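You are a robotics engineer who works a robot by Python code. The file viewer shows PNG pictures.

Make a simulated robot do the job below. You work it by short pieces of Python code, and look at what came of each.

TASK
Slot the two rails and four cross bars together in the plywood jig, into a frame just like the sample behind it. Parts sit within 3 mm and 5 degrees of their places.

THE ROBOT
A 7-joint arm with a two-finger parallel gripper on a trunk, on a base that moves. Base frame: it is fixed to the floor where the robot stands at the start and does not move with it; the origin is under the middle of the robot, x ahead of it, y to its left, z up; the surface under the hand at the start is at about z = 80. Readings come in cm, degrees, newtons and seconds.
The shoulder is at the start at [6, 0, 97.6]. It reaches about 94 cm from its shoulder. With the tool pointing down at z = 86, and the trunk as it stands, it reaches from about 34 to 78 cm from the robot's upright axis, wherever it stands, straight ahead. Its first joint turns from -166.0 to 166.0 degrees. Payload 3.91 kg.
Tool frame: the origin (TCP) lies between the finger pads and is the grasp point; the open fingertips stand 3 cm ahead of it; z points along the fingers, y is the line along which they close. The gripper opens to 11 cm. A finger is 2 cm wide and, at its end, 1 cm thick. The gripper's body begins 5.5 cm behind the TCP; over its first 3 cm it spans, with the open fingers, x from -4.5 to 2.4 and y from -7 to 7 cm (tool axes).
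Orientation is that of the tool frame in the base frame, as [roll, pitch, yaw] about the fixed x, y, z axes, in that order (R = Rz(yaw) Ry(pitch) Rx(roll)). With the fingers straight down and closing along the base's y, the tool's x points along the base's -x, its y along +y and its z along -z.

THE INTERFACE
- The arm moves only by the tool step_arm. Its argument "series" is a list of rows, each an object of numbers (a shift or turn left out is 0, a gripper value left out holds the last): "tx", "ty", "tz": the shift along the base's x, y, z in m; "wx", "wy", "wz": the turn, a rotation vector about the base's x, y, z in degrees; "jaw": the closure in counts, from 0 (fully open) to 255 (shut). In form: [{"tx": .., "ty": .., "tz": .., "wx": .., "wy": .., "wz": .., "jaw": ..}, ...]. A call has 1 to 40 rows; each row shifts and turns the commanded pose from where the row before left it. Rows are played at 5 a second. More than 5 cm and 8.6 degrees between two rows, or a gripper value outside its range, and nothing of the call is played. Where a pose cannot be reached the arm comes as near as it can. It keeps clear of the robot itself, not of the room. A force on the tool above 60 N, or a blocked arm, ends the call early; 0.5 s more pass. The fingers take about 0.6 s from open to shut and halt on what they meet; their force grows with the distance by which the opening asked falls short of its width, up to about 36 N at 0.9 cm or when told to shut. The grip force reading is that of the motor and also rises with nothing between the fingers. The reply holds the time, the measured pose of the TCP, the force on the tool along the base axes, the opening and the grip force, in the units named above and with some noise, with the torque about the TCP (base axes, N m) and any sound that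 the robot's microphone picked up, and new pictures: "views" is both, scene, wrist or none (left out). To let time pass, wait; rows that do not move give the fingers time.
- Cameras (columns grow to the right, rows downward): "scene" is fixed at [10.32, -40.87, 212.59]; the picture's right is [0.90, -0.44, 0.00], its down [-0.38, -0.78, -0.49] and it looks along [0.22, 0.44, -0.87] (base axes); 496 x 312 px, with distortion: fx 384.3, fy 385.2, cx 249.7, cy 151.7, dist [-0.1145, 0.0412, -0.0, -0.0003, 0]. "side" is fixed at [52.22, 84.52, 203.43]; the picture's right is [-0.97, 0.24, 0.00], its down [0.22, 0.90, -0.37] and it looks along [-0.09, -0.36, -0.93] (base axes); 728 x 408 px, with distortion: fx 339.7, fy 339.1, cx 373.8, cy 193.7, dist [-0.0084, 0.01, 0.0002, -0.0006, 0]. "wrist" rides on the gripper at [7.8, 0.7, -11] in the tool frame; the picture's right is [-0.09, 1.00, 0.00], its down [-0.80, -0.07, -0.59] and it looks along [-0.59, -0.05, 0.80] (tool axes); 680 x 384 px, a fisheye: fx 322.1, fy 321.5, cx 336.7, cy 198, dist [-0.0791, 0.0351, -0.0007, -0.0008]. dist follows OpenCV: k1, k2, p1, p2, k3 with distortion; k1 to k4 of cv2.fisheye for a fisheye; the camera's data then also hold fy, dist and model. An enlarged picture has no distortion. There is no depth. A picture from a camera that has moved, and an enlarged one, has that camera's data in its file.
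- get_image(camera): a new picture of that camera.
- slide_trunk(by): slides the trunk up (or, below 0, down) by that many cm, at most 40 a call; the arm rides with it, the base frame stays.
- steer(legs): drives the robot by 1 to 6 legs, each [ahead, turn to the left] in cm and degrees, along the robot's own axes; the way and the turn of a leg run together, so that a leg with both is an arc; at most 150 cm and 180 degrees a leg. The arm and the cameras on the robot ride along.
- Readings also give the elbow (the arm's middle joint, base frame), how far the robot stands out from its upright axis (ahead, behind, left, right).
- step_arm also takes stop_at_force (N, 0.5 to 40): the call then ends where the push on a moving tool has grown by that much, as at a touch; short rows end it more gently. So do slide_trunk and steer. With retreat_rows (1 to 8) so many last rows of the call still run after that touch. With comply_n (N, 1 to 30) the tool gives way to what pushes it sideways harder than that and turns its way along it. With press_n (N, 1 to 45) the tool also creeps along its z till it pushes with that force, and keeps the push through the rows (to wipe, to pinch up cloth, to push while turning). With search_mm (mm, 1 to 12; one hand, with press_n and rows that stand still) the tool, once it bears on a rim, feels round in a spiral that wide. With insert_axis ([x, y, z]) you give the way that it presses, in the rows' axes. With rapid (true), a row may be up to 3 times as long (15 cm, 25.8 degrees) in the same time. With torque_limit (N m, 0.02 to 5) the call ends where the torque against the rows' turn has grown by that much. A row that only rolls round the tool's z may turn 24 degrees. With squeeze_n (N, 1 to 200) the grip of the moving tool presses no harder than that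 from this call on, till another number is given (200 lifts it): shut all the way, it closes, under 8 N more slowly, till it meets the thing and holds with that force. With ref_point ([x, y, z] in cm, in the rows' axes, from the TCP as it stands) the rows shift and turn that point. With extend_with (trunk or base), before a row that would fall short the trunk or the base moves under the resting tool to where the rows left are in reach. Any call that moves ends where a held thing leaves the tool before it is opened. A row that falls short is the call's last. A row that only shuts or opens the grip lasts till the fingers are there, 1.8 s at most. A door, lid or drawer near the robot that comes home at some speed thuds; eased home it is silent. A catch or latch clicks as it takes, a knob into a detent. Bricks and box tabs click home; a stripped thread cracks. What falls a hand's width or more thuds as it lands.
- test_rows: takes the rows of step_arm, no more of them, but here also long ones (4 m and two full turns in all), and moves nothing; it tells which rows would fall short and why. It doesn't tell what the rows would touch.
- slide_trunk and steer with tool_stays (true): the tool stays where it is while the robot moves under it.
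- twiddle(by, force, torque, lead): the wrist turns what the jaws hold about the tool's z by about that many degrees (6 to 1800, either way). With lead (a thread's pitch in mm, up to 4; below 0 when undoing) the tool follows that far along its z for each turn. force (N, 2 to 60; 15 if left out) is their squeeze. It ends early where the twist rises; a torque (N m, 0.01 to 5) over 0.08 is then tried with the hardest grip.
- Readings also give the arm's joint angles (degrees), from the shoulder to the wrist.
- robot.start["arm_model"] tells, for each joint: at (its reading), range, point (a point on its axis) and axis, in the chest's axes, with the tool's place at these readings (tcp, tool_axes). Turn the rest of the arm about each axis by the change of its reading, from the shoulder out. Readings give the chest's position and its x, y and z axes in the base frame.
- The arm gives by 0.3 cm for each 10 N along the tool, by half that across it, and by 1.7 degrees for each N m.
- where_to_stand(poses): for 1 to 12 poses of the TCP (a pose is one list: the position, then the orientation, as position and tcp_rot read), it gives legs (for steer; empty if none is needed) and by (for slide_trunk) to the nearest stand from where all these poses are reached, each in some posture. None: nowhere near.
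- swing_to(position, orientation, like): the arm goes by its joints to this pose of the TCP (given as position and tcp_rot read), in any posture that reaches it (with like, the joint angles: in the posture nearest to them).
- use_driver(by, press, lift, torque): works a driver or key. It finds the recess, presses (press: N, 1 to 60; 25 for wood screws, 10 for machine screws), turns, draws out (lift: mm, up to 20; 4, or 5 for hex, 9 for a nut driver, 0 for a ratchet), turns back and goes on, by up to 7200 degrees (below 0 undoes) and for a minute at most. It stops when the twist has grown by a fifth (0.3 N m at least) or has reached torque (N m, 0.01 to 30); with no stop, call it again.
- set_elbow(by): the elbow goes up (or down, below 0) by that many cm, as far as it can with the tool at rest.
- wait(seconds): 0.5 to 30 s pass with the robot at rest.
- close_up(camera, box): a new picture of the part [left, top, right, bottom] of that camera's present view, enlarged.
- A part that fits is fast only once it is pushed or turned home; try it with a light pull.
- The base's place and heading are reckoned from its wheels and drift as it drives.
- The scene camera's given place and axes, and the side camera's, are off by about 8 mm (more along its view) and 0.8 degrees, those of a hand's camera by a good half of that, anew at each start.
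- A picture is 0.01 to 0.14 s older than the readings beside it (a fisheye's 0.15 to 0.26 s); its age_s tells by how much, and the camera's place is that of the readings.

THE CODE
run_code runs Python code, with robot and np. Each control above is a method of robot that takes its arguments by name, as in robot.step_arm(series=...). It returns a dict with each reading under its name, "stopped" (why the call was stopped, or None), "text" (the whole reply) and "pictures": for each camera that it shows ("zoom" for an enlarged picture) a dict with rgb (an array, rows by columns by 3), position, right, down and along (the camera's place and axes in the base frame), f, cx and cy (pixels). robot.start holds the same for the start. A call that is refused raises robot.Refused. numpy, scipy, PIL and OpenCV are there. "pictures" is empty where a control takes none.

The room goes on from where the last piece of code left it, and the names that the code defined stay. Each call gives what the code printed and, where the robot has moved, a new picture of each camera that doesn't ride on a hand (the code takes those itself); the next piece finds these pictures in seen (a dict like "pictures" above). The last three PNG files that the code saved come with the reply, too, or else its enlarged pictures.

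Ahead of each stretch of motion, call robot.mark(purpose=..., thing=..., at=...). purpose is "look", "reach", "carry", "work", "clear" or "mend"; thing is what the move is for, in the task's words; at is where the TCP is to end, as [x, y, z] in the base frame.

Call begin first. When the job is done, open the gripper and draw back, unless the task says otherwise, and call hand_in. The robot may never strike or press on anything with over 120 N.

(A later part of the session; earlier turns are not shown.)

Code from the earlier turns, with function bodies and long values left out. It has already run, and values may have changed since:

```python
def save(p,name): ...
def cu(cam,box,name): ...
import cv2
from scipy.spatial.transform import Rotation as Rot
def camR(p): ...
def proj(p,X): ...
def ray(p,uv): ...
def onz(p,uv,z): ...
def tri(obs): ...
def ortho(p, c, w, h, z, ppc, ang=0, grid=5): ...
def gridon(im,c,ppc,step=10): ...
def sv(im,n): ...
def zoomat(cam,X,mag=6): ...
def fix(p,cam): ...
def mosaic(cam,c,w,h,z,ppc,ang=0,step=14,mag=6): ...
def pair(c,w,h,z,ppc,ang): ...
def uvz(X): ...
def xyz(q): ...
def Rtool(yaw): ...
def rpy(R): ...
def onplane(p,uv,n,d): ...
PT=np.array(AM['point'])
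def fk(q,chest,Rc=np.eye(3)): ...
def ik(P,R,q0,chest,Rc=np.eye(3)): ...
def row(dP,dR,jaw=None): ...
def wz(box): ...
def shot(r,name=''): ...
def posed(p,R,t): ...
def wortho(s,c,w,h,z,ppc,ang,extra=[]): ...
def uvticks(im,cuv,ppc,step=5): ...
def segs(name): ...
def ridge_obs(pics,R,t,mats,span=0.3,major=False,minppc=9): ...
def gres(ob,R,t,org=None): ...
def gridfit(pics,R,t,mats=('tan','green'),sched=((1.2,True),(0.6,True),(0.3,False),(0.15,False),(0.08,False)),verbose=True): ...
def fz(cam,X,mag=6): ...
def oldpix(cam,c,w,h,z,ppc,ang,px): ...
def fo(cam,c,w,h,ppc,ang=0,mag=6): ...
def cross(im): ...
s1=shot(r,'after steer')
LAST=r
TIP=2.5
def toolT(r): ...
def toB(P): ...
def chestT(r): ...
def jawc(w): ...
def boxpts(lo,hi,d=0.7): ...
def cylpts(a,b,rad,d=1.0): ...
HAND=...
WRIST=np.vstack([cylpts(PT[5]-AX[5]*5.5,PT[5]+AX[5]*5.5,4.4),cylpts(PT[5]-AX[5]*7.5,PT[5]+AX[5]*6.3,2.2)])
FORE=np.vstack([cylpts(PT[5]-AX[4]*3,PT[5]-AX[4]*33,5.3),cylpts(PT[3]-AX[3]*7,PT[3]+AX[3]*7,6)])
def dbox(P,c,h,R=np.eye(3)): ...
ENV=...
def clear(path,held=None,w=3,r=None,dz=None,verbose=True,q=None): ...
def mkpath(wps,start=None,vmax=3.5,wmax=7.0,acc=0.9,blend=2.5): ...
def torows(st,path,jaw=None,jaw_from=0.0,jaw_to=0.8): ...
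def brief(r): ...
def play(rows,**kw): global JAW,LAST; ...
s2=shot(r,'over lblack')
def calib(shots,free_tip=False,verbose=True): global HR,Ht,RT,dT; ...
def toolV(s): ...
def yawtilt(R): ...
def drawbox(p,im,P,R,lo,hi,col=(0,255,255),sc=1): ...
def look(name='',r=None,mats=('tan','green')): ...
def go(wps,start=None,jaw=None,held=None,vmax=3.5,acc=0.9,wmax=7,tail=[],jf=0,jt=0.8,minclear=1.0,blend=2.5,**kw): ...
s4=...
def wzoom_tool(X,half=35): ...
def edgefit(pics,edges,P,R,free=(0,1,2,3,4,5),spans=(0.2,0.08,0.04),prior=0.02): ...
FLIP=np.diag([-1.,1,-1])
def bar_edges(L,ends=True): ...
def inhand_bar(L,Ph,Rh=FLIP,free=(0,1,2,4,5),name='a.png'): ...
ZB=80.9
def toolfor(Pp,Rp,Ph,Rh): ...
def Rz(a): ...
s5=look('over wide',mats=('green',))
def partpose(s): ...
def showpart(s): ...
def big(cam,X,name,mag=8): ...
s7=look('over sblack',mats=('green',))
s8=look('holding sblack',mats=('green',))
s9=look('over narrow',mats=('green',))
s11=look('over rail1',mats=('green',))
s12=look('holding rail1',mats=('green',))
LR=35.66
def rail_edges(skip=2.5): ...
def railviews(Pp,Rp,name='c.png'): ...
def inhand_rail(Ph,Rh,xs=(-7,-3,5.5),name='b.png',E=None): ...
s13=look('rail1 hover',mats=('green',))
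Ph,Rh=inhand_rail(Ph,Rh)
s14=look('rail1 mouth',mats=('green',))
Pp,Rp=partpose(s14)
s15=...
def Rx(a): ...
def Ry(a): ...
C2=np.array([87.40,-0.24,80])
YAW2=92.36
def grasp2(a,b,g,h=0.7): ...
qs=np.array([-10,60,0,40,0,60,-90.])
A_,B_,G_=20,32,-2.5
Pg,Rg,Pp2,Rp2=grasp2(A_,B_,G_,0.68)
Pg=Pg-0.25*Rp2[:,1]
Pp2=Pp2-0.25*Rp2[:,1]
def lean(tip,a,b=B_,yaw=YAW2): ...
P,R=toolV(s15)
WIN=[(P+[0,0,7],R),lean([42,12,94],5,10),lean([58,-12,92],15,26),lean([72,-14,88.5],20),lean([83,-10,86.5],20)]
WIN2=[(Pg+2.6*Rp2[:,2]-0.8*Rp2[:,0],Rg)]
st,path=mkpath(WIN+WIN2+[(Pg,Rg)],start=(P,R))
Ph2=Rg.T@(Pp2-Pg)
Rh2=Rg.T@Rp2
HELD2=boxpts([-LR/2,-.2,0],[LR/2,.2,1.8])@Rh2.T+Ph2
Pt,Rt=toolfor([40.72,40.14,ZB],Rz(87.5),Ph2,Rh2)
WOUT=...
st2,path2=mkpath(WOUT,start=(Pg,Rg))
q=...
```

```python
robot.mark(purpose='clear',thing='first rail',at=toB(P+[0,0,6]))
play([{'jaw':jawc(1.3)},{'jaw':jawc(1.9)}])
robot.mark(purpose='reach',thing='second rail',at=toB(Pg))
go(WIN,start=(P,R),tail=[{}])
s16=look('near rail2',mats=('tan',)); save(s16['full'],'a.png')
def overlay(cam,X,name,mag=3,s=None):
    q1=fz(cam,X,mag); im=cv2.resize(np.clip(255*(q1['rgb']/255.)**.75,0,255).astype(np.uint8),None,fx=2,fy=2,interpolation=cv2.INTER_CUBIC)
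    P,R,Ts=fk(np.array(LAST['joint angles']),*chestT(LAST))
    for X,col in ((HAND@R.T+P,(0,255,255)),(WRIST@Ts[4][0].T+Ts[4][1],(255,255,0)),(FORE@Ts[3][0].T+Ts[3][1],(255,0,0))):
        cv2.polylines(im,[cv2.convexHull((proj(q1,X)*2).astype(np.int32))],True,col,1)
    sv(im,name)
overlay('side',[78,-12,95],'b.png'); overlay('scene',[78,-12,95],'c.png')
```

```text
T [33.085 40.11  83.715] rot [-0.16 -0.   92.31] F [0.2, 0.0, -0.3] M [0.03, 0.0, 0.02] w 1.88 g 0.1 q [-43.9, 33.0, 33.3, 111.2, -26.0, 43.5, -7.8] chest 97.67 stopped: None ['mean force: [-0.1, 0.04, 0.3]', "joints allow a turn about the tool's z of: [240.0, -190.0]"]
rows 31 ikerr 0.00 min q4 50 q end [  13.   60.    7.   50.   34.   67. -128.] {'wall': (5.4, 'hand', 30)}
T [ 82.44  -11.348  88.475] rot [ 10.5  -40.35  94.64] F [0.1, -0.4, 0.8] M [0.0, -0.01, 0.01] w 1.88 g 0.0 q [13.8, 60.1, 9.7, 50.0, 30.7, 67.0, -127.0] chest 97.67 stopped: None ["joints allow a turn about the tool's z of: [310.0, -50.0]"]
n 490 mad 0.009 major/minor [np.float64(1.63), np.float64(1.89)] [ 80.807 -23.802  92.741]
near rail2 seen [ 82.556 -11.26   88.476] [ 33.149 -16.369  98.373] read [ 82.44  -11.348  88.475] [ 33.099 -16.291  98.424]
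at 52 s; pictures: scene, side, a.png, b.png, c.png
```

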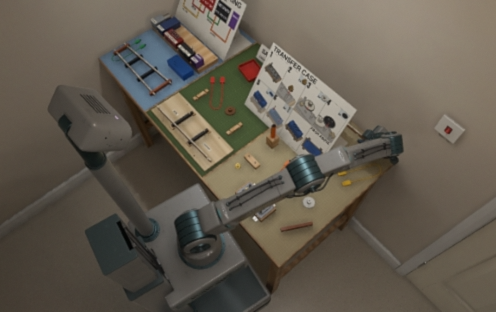

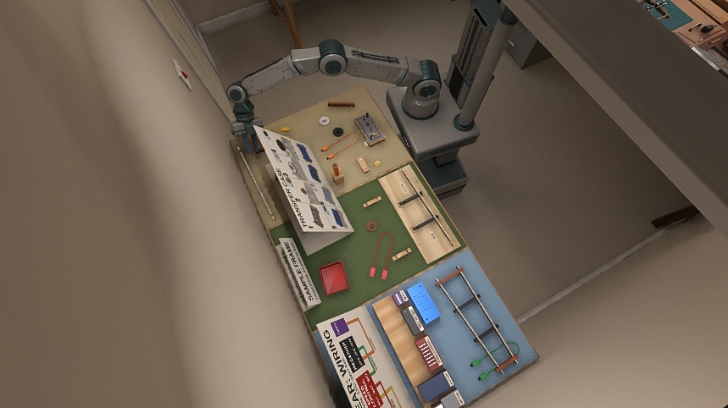

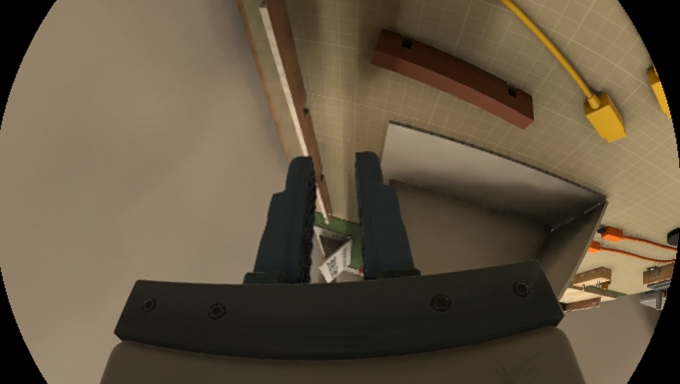

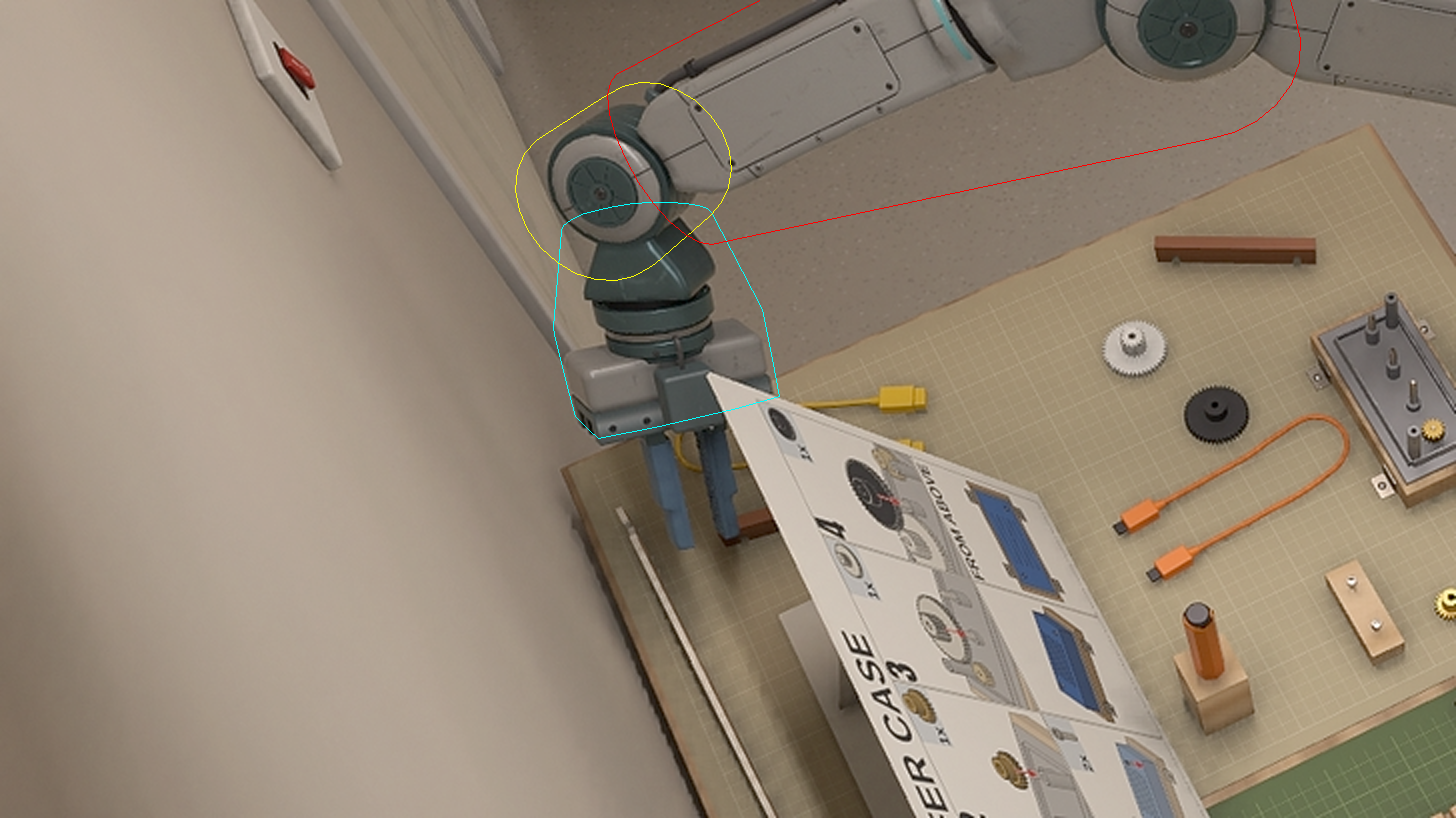

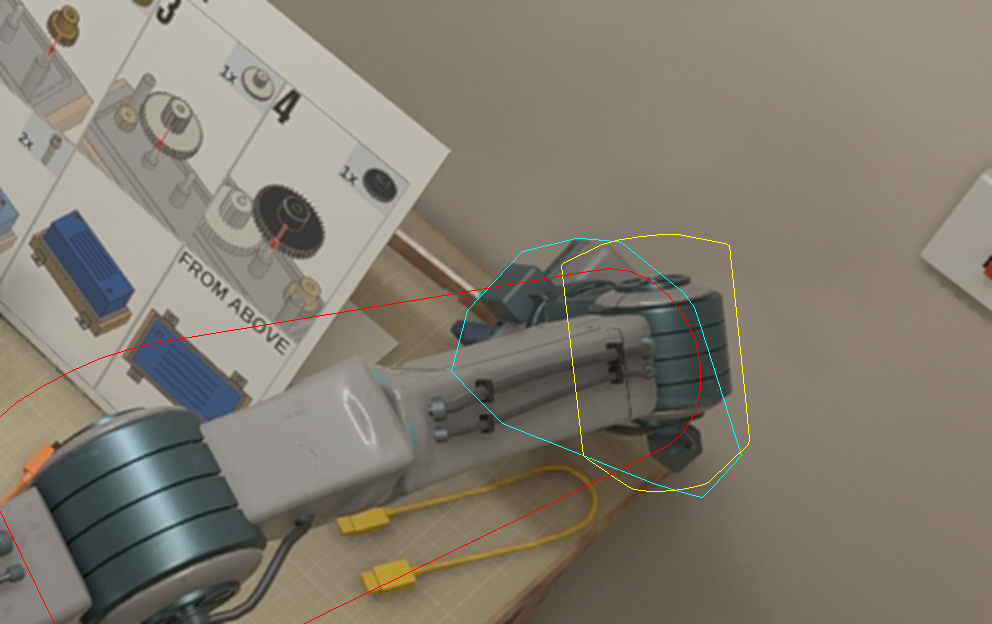

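```python
A_,B_,G_=20,28,-2.3
Pg,Rg,Pp2,Rp2=grasp2(A_,B_,G_,0.68); Pg=Pg-0.25*Rp2[:,1]; Pp2=Pp2-0.25*Rp2[:,1]
go([(Pg+4*Rp2[:,2]-1.5*Rp2[:,0],Rg),(Pg+2.2*Rp2[:,2]-0.6*Rp2[:,0],Rg)],start=toolV(s16),vmax=2,acc=0.5,blend=1.5,tail=[{}])
s17=look('over rail2',mats=('tan',)); save(s17['full'],'a.png')
P,R=toolV(s17); print('offset in rail axes',Rp2.T@(P-Pg),np.degrees(Rot.from_matrix(Rp2.T@R@Rg.T@Rp2).as_rotvec()))
p=posed(wz([230,0,440,280]),s17['R'],s17['t']); im=np.clip(255*(p['rgb']/255.)**.7,0,255).astype(np.uint8).copy(); drawbox(p,im,C2,Rz(YAW2),[-12,-.2,0],[LR/2,.2,1.8]); sv(im,'a.png')
overlay('side',[82,-6,90],'b.png',4); overlay('scene',[78,-10,95],'c.png',4)
```

```text
rows 9 ikerr 0.00 min q4 46 q end [   5.   64.    7.   46.   29.   61. -120.] {'placard': (2.0, 'wrist', 8), 'fin': (5.3, 'fingers', 8), 'wall': (2.0, 'hand', 8)}
T [85.767 -4.626 85.505] rot [  7.45 -37.81  94.35] F [-0.3, -0.5, -0.2] M [-0.02, 0.0, 0.01] w 1.88 g 0.2 q [6.2, 63.7, 8.4, 46.7, 28.5, 61.1, -120.6] chest 97.67 stopped: None ["joints allow a turn about the tool's z of: [300.0, -60.0]"]
n 222 mad 0.007 major/minor [np.float64(1.73), np.float64(1.83)] [ 83.702 -16.744  90.325]
over rail2 seen [85.762 -4.505 85.372] [ 29.645 -17.047  97.479] read [85.767 -4.626 85.505] [ 29.559 -17.111  97.563]
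offset in rail axes [-0.721  0.128  2.267] [ 0.05  -0.378  0.026]
at 54 s; pictures: scene, side, a.png, b.png, c.png
```

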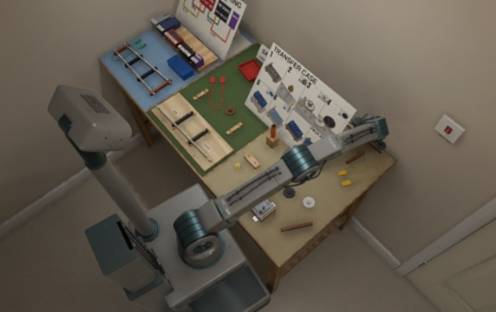

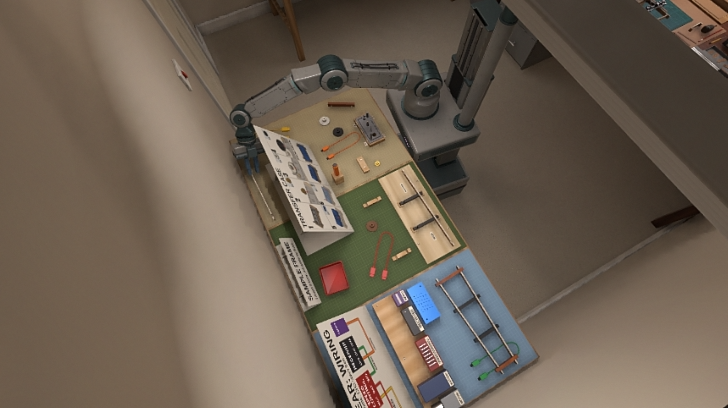

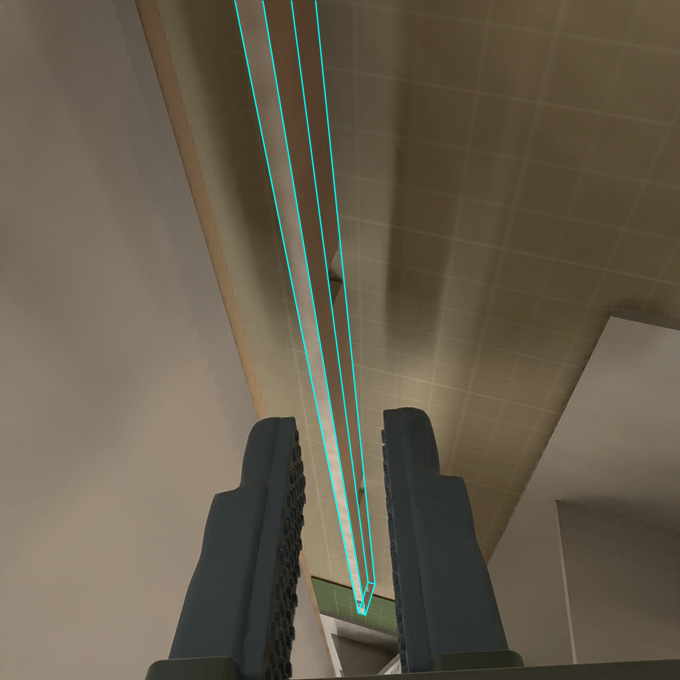

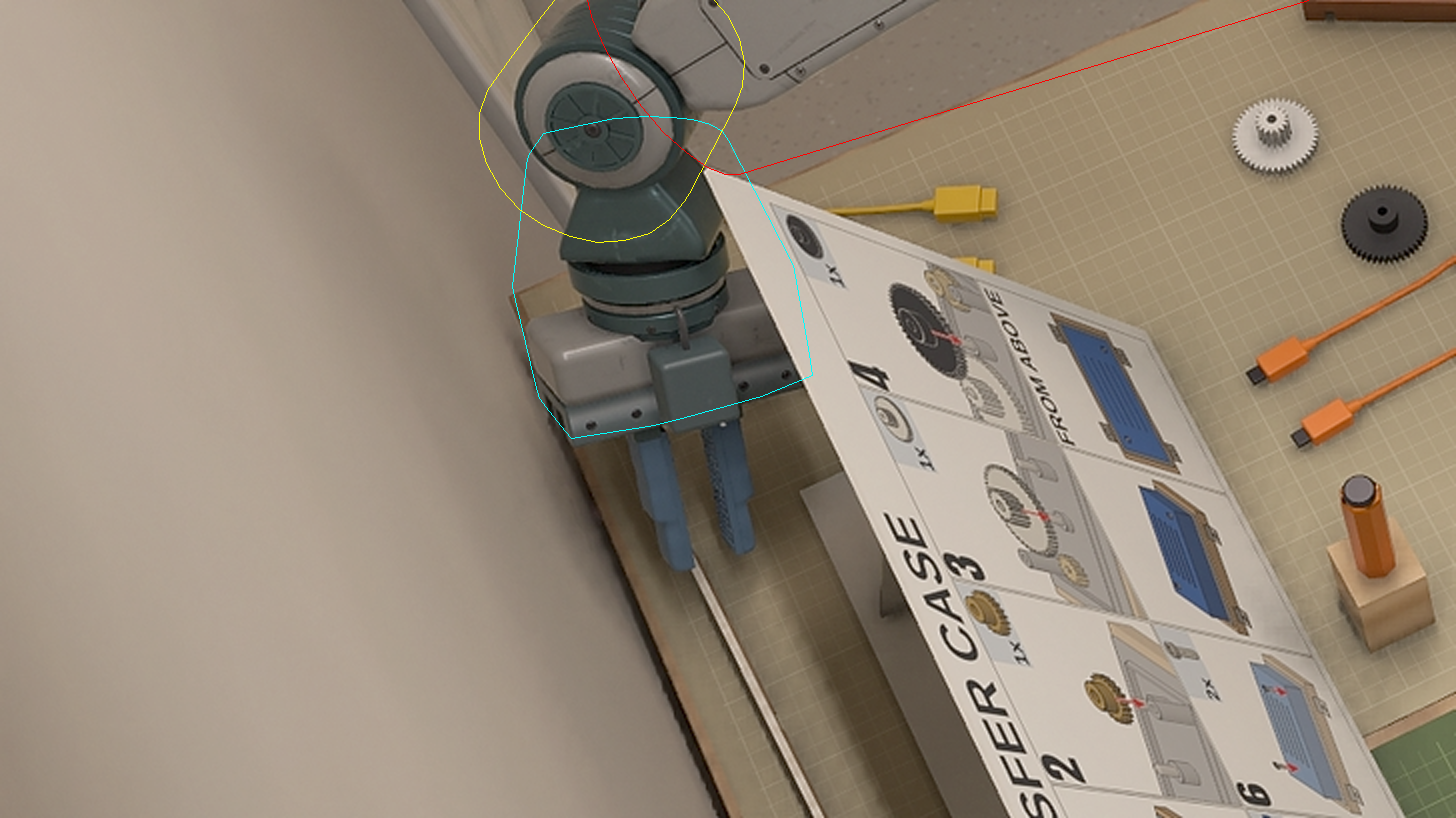

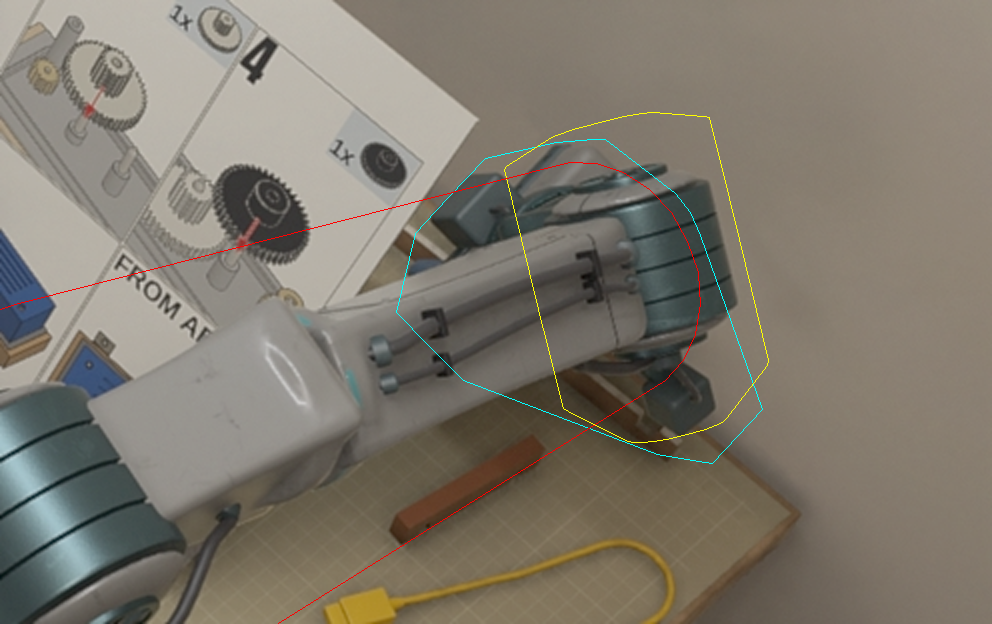

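```python
go([(Pg,Rg)],start=toolV(s17),vmax=0.5,acc=0.3,wmax=1,blend=0,stop_at_force=5,minclear=0.8,tail=[{}])
s18=look('at rail2',mats=('tan',))
P,R=toolV(s18); print('offset in rail axes',Rp2.T@(P-Pg),np.degrees(Rot.from_matrix(Rp2.T@R@Rg.T@Rp2).as_rotvec()))
p=posed(wz([260,60,410,240]),s18['R'],s18['t']); im=np.clip(255*(p['rgb']/255.)**.7,0,255).astype(np.uint8).copy(); drawbox(p,im,C2,Rz(YAW2),[-12,-.2,0],[LR/2,.2,1.8]); sv(im,'a.png')
big('side',[87,-3,83],'b.png')
```

```text
rows 7 ikerr 0.00 min q4 43 q end [   5.   67.    8.   43.   28.   61. -120.] {'placard': (1.3, 'fore', 6), 'fin': (4.8, 'hand', 5), 'wall': (1.2, 'hand', 6)}
T [86.709 -3.749 83.245] rot [  7.22 -37.21  94.14] F [-0.4, -0.2, 0.7] M [0.0, 0.01, -0.04] w 1.88 g 0.0 q [4.9, 66.9, 8.0, 43.6, 27.9, 60.3, -119.6] chest 97.67 stopped: None ["joints allow a turn about the tool's z of: [300.0, -60.0]"]
n 183 mad 0.007 major/minor [np.float64(2.02), np.float64(1.88)] [ 84.607 -15.868  88.338]
at rail2 seen [86.742 -3.687 83.277] [ 29.046 -17.216  97.223] read [86.709 -3.749 83.245] [ 28.994 -17.013  97.242]
offset in rail axes [ 0.057 -0.107 -0.049] [ 0.047  0.223 -0.118]
at 56 s; pictures: scene, side, a.png, b.png
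```

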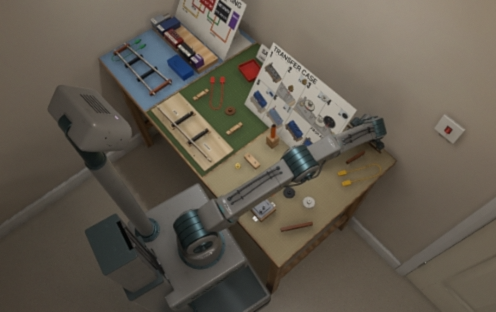

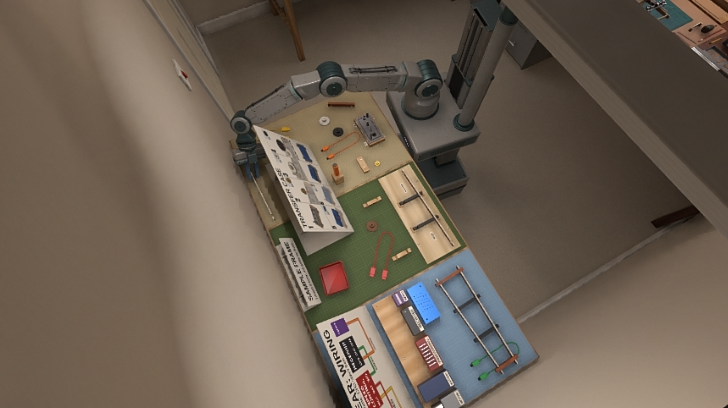

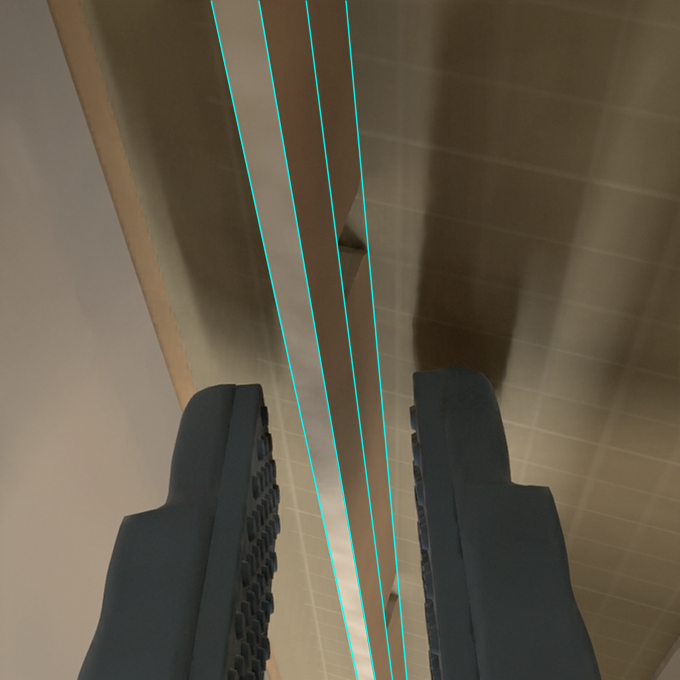

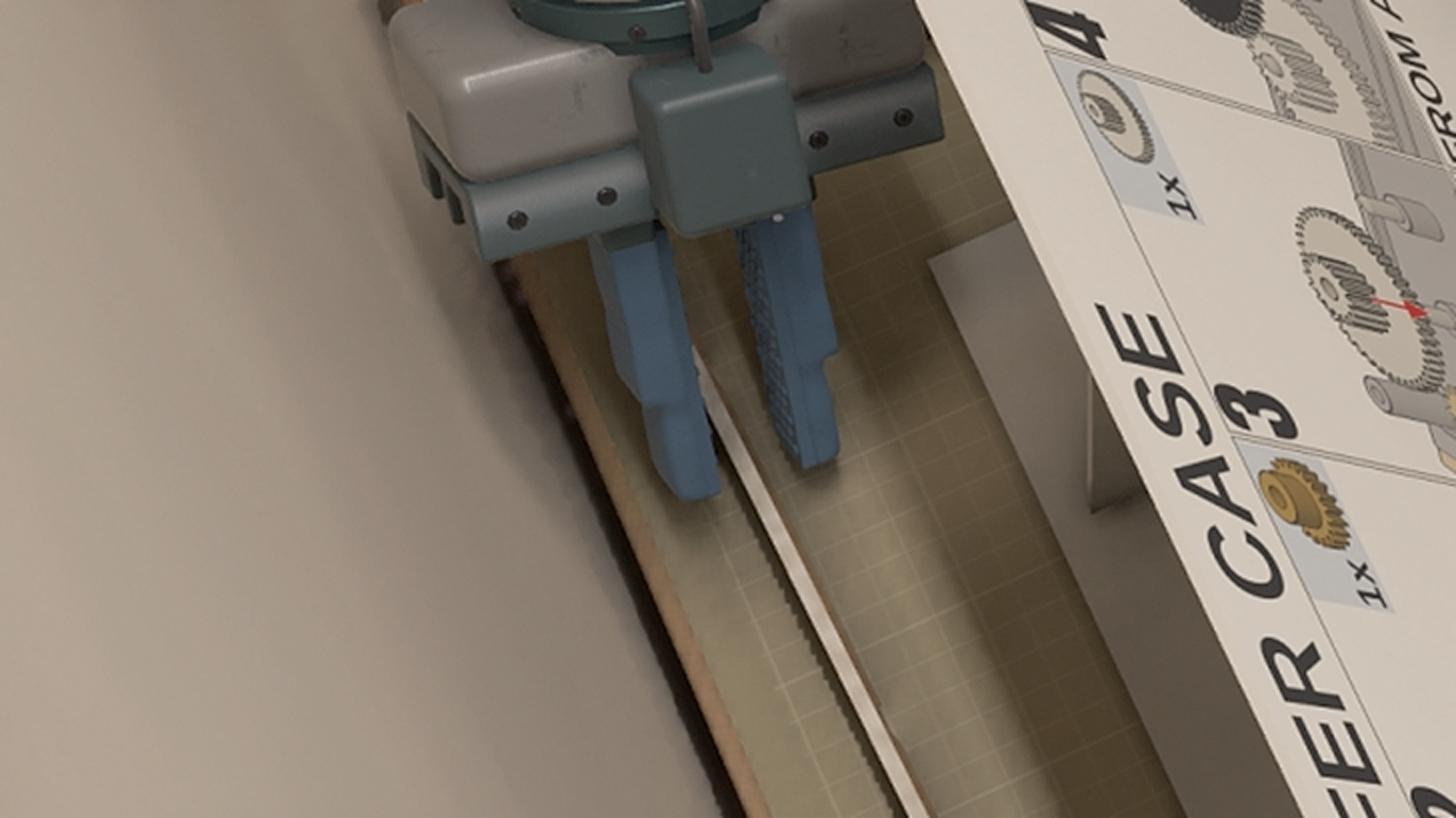

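```python
play([{'jaw':jawc(1.25)},{'jaw':255},{},{}])
s19=look('holding rail2',mats=('tan',))
P,R=toolV(s19)
Rh=(Ry(-B_)@FLIP).T; Ph=R.T@(Pp2-P); Ph[1]=0; Rh=R.T@Rp2; print(Ph)
p=posed(wz([260,60,410,240]),HR,Ht); im=np.clip(255*(p['rgb']/255.)**.7,0,255).astype(np.uint8).copy(); drawbox(p,im,Ph,Rh,[-12,-.2,0],[LR/2,.2,1.8]); sv(im,'a.png')
big('side',[87,-3,83],'b.png'); showpart(s19); railviews(*partpose(s19))
```

```text
T [86.517 -3.855 83.305] rot [  7.05 -37.31  94.3 ] F [0.7, 1.1, 2.4] M [0.0, -0.07, 0.04] w 0.26 g 36.0 q [5.0, 66.7, 8.1, 43.8, 27.9, 60.2, -119.8] chest 97.68 stopped: None ['mean force: [0.31, 0.43, 0.89]', "joints allow a turn about the tool's z of: [300.0, -60.0]"]
n 189 mad 0.009 major/minor [np.float64(1.79), np.float64(1.92)] [ 84.554 -15.874  88.344]
holding rail2 seen [86.681 -3.694 83.274] [ 29.017 -17.283  97.358] read [86.517 -3.855 83.305] [ 28.981 -17.133  97.415]
[-1.491  0.     4.516]
part [87.673 -0.229 80.172] [-20.     0.    92.36]
at 57 s; pictures: scene, side, a.png, b.png, c.png
```

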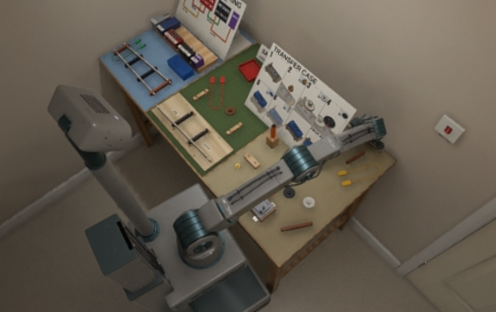

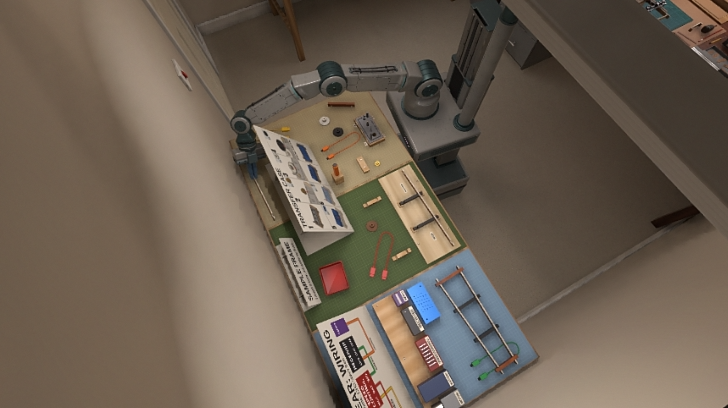

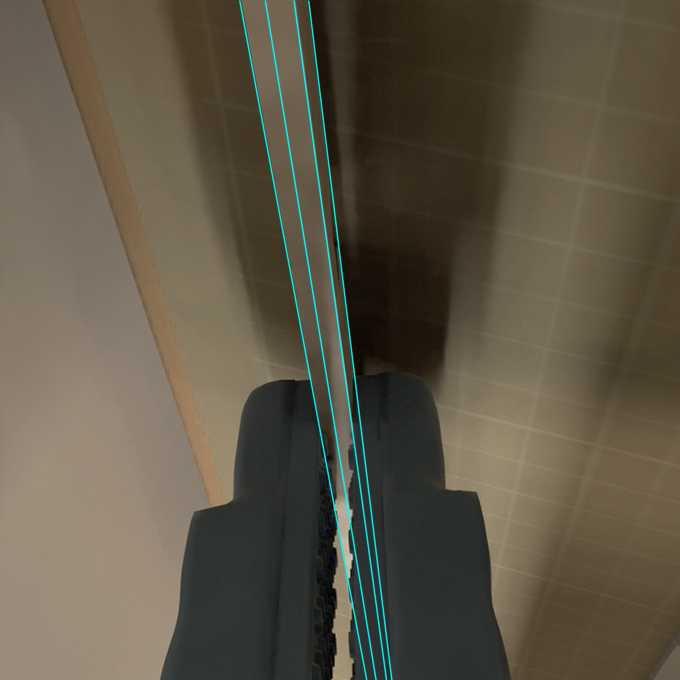

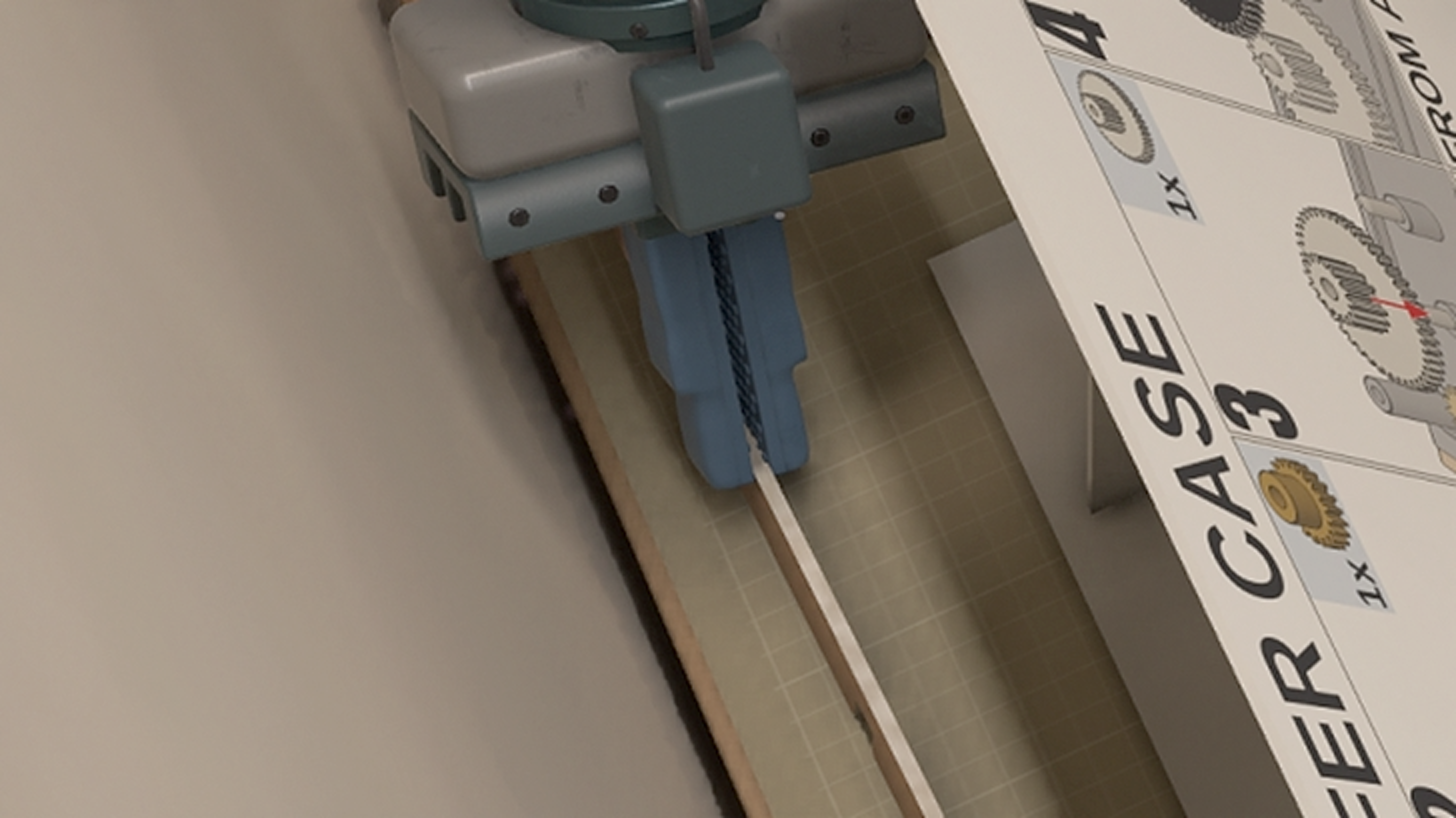

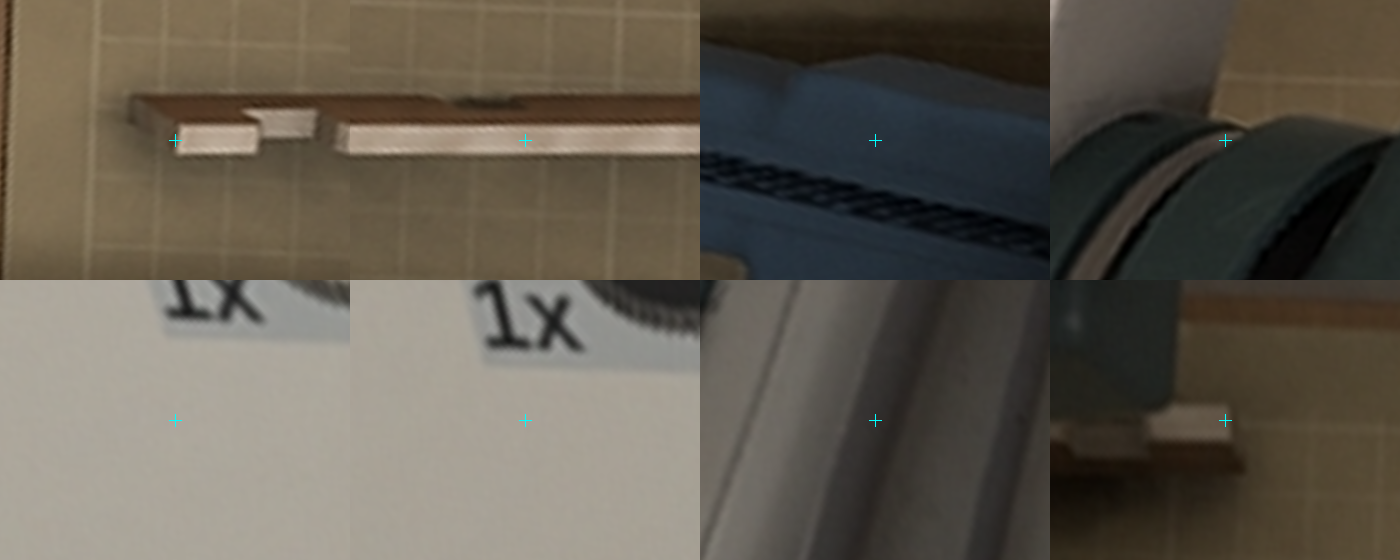

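```python
HELD2=boxpts([-LR/2,-.2,0],[LR/2,.2,1.8])@Rh.T+Ph
Pt,Rt=toolfor([40.72,40.14,ZB],Rz(87.5),Ph,Rh)
robot.mark(purpose='carry',thing='second rail',at=toB(Pt))
W1=[(P+3.5*Rp2[:,2]-0.7*Rp2[:,0],R),lean([84.7,-7.5,94],27,B_),lean([84,-8.5,110.5],34,B_)]
st,path=mkpath(W1,start=(P,R),vmax=2.5,acc=0.5); clear(path,held=HELD2,w=.5); tr=robot.test_rows(series=torows(st,path))['text']; print(tr)
if 'every row' in tr:
    go(W1,start=(P,R),held=HELD2,vmax=2.5,acc=0.5)
    P,R=toolT(LAST); railviews(P+R@Ph,R@Rh)
    p=posed(wz([260,60,410,240]),HR,Ht); im=np.clip(255*(p['rgb']/255.)**.7,0,255).astype(np.uint8).copy(); drawbox(p,im,Ph,Rh,[-12,-.2,0],[LR/2,.2,1.8]); sv(im,'a.png')
```

```text
rows 18 ikerr 0.00 min q4 40 q end [  12.   46.   11.   40.   30.   73. -119.] {'placard': (1.3, 'fore', 0), 'fin': (2.5, 'held', 10), 'wall': (1.3, 'hand', 0)}
every row is in reach
rows 18 ikerr 0.00 min q4 40 q end [  12.   46.   11.   40.   30.   73. -119.] {'placard': (1.3, 'fore', 0), 'fin': (2.5, 'held', 10), 'wall': (1.3, 'hand', 0)}
T [ 82.722  -9.811 112.165] rot [ -3.73 -48.54  95.79] F [-0.9, 0.5, 0.2] M [-0.01, 0.01, -0.04] w 0.26 g 36.1 q [12.7, 45.6, 10.6, 41.3, 30.4, 72.7, -119.2] chest 97.69 stopped: None ["joints allow a turn about the tool's z of: [300.0, -60.0]"]
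at 61 s; pictures: scene, side, c.png, a.png
```

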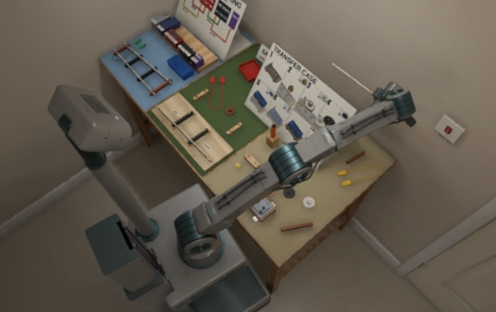

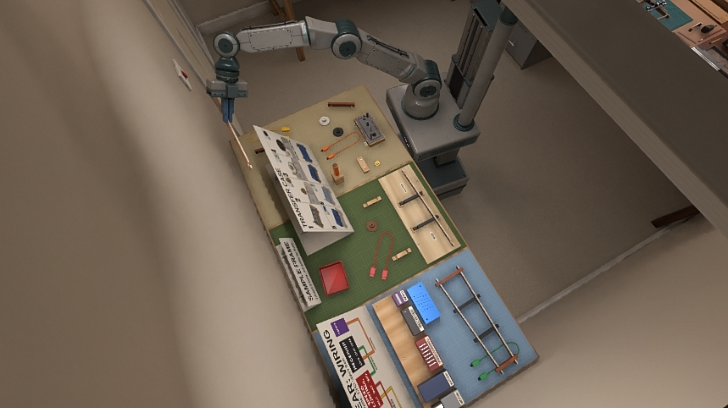

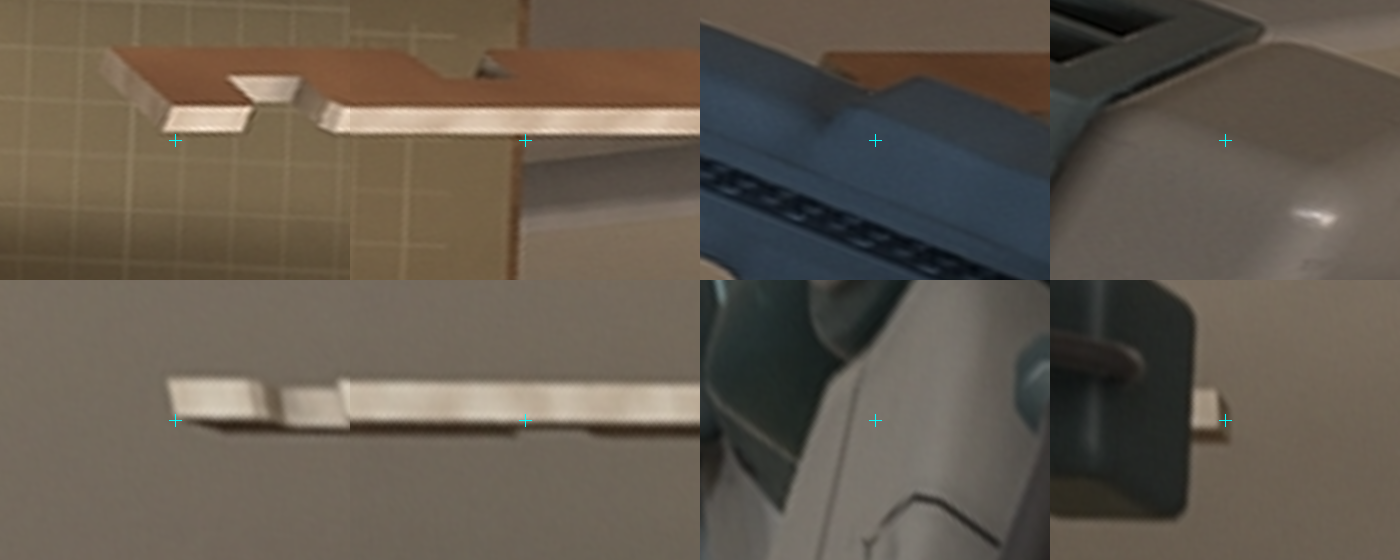

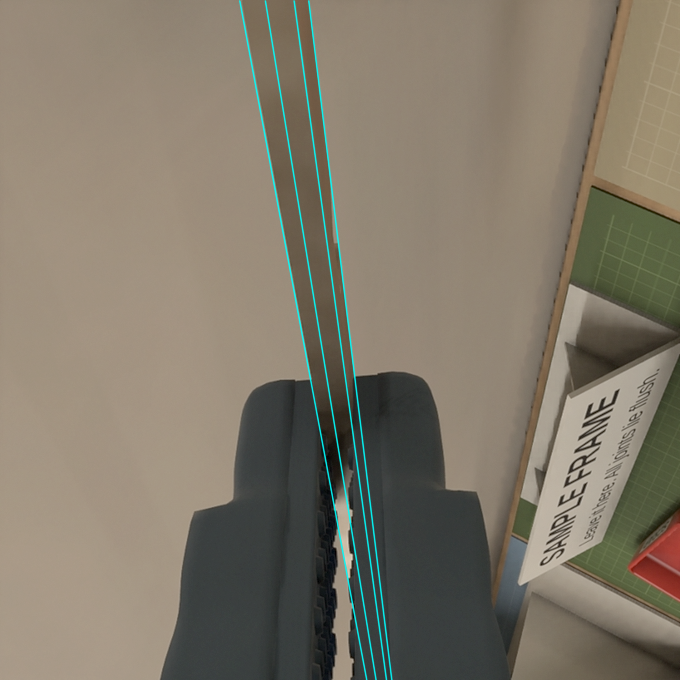

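```python
sv(np.hstack([cross(fo(cam,[37.04,40.1,82.7],14,12,50,mag=7)) for cam in ['side','scene']]),'b.png')
W2=[lean([75,-7,112],29,B_),lean([50,14,102],10,B_,yaw=90),(Pt+[0,0,8],Rt),(Pt+[0,0,2.5],Rt)]
st,path=mkpath(W2,acc=0.7); tr=robot.test_rows(series=torows(st,path))['text']; print(tr)
assert 'every row' in tr
go(W2,held=HELD2,acc=0.7,tail=[{}])
s20=look('rail2 hover'); showpart(s20); railviews(*partpose(s20)); save(s20['full'],'a.png')
```

```text
every row is in reach
rows 27 ikerr 0.00 min q4 42 q end [-27.  24.  30. 123.  24.  16. -65.] {'placard': (3.9, 'held', 3), 'boxes': (5.9, 'held', 24)}
T [40.707 36.794 86.855] rot [ 20.93 -22.37  85.47] F [-0.4, -0.1, -0.9] M [-0.03, -0.01, 0.01] w 0.26 g 35.8 q [-26.6, 24.0, 30.7, 123.4, 23.1, 15.7, -63.6] chest 97.69 stopped: None ["joints allow a turn about the tool's z of: [270.0, -190.0]"]
n 1098 mad 0.008 major/minor [np.float64(1.87), np.float64(1.77)] [39.269 24.84  92.575]
rail2 hover seen [40.602 36.88  86.935] [27.783 -1.675 87.394] read [40.707 36.794 86.855] [27.757 -1.57  87.331]
part [40.786 40.302 83.638] [-0.316 -0.088 87.305]
at 67 s; pictures: scene, side, b.png, c.png, a.png
```

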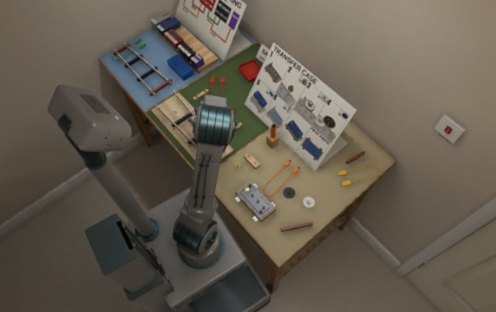

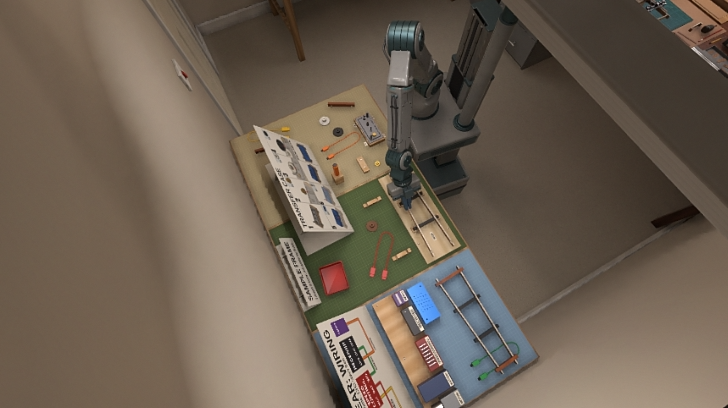

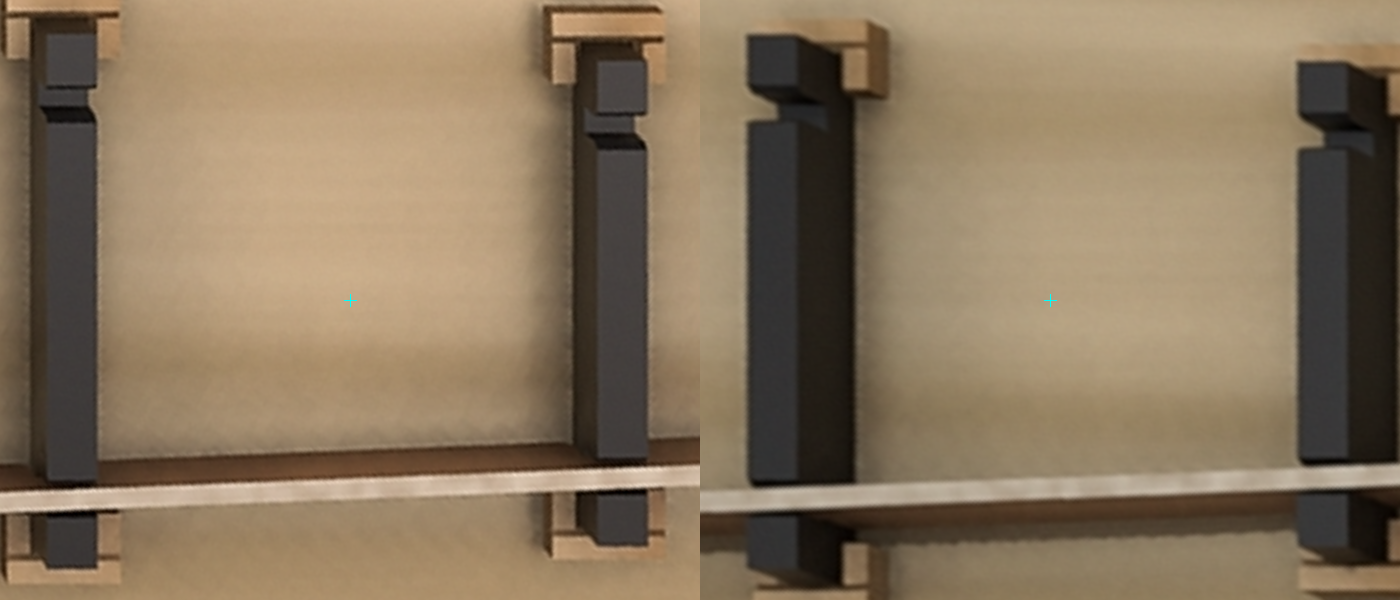

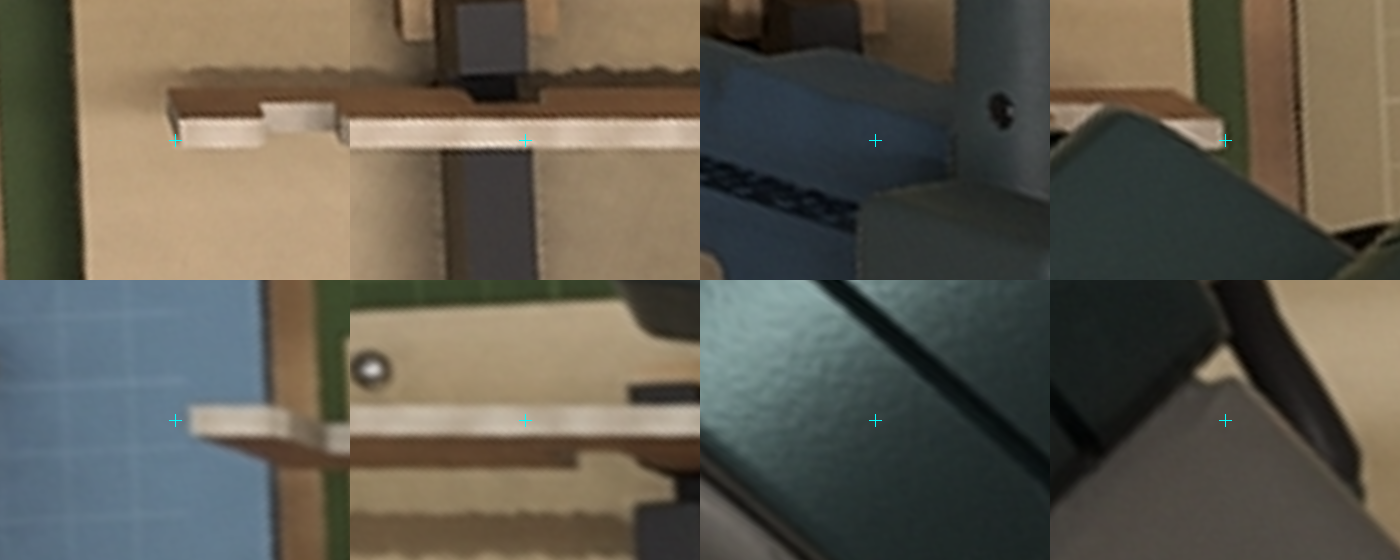

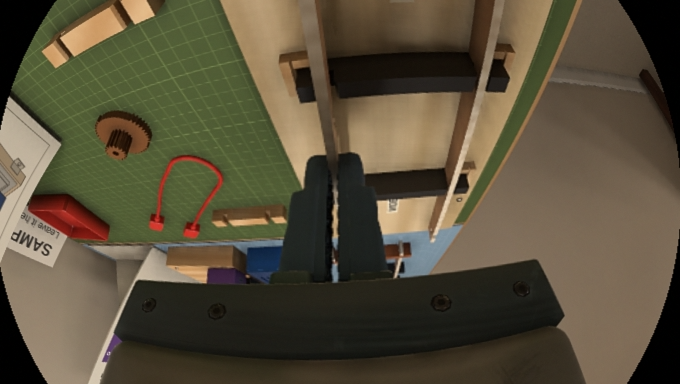

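```python
TG=np.array([40.68,40.145,ZB]);RG=Rz(87.3)
Pp,Rp=partpose(s20); Pp=Pp+[0.05,-0.05,-0.15]
P,R=toolfor(Pp,Rp,Ph,Rh); Pt,Rt=toolfor(TG,RG,Ph,Rh)
go([(Pt+[0,0,1.9],Rt),(Pt+[0,0,1.2],Rt)],start=(P,R),vmax=0.4,acc=0.2,wmax=0.8,blend=0,tail=[{},{}])
s21=look('rail2 mouth'); showpart(s21); railviews(*partpose(s21))
p=wzoom_tool(Ph+Rh@[-5.5,0,1],45); im=np.clip(255*(p['rgb']/255.)**.6,0,255).astype(np.uint8).copy(); drawbox(p,im,Ph,Rh,[-9,-.2,0],[0,.2,1.8]); sv(im,'a.png')
```

```text
rows 6 ikerr 0.00 min q4 123 q end [-26.  26.  31. 124.  23.  13. -64.] {}
T [40.513 36.719 85.415] rot [ 21.18 -21.81  85.35] F [0.5, -0.1, 0.6] M [0.01, -0.01, 0.0] w 0.26 g 35.9 q [-26.2, 26.0, 31.2, 123.9, 23.2, 14.0, -64.2] chest 97.69 stopped: None ['mean force: [-0.16, -0.26, -0.57]', "joints allow a turn about the tool's z of: [280.0, -190.0]"]
n 1001 mad 0.008 major/minor [np.float64(1.88), np.float64(1.72)] [39.155 24.775 91.124]
rail2 mouth seen [40.425 36.807 85.453] [27.703 -1.072 87.213] read [40.513 36.719 85.415] [27.58  -1.082 87.179]
part [40.572 40.225 82.149] [ 0.344  0.021 87.287]
at 68 s; pictures: scene, side, c.png, a.png
```

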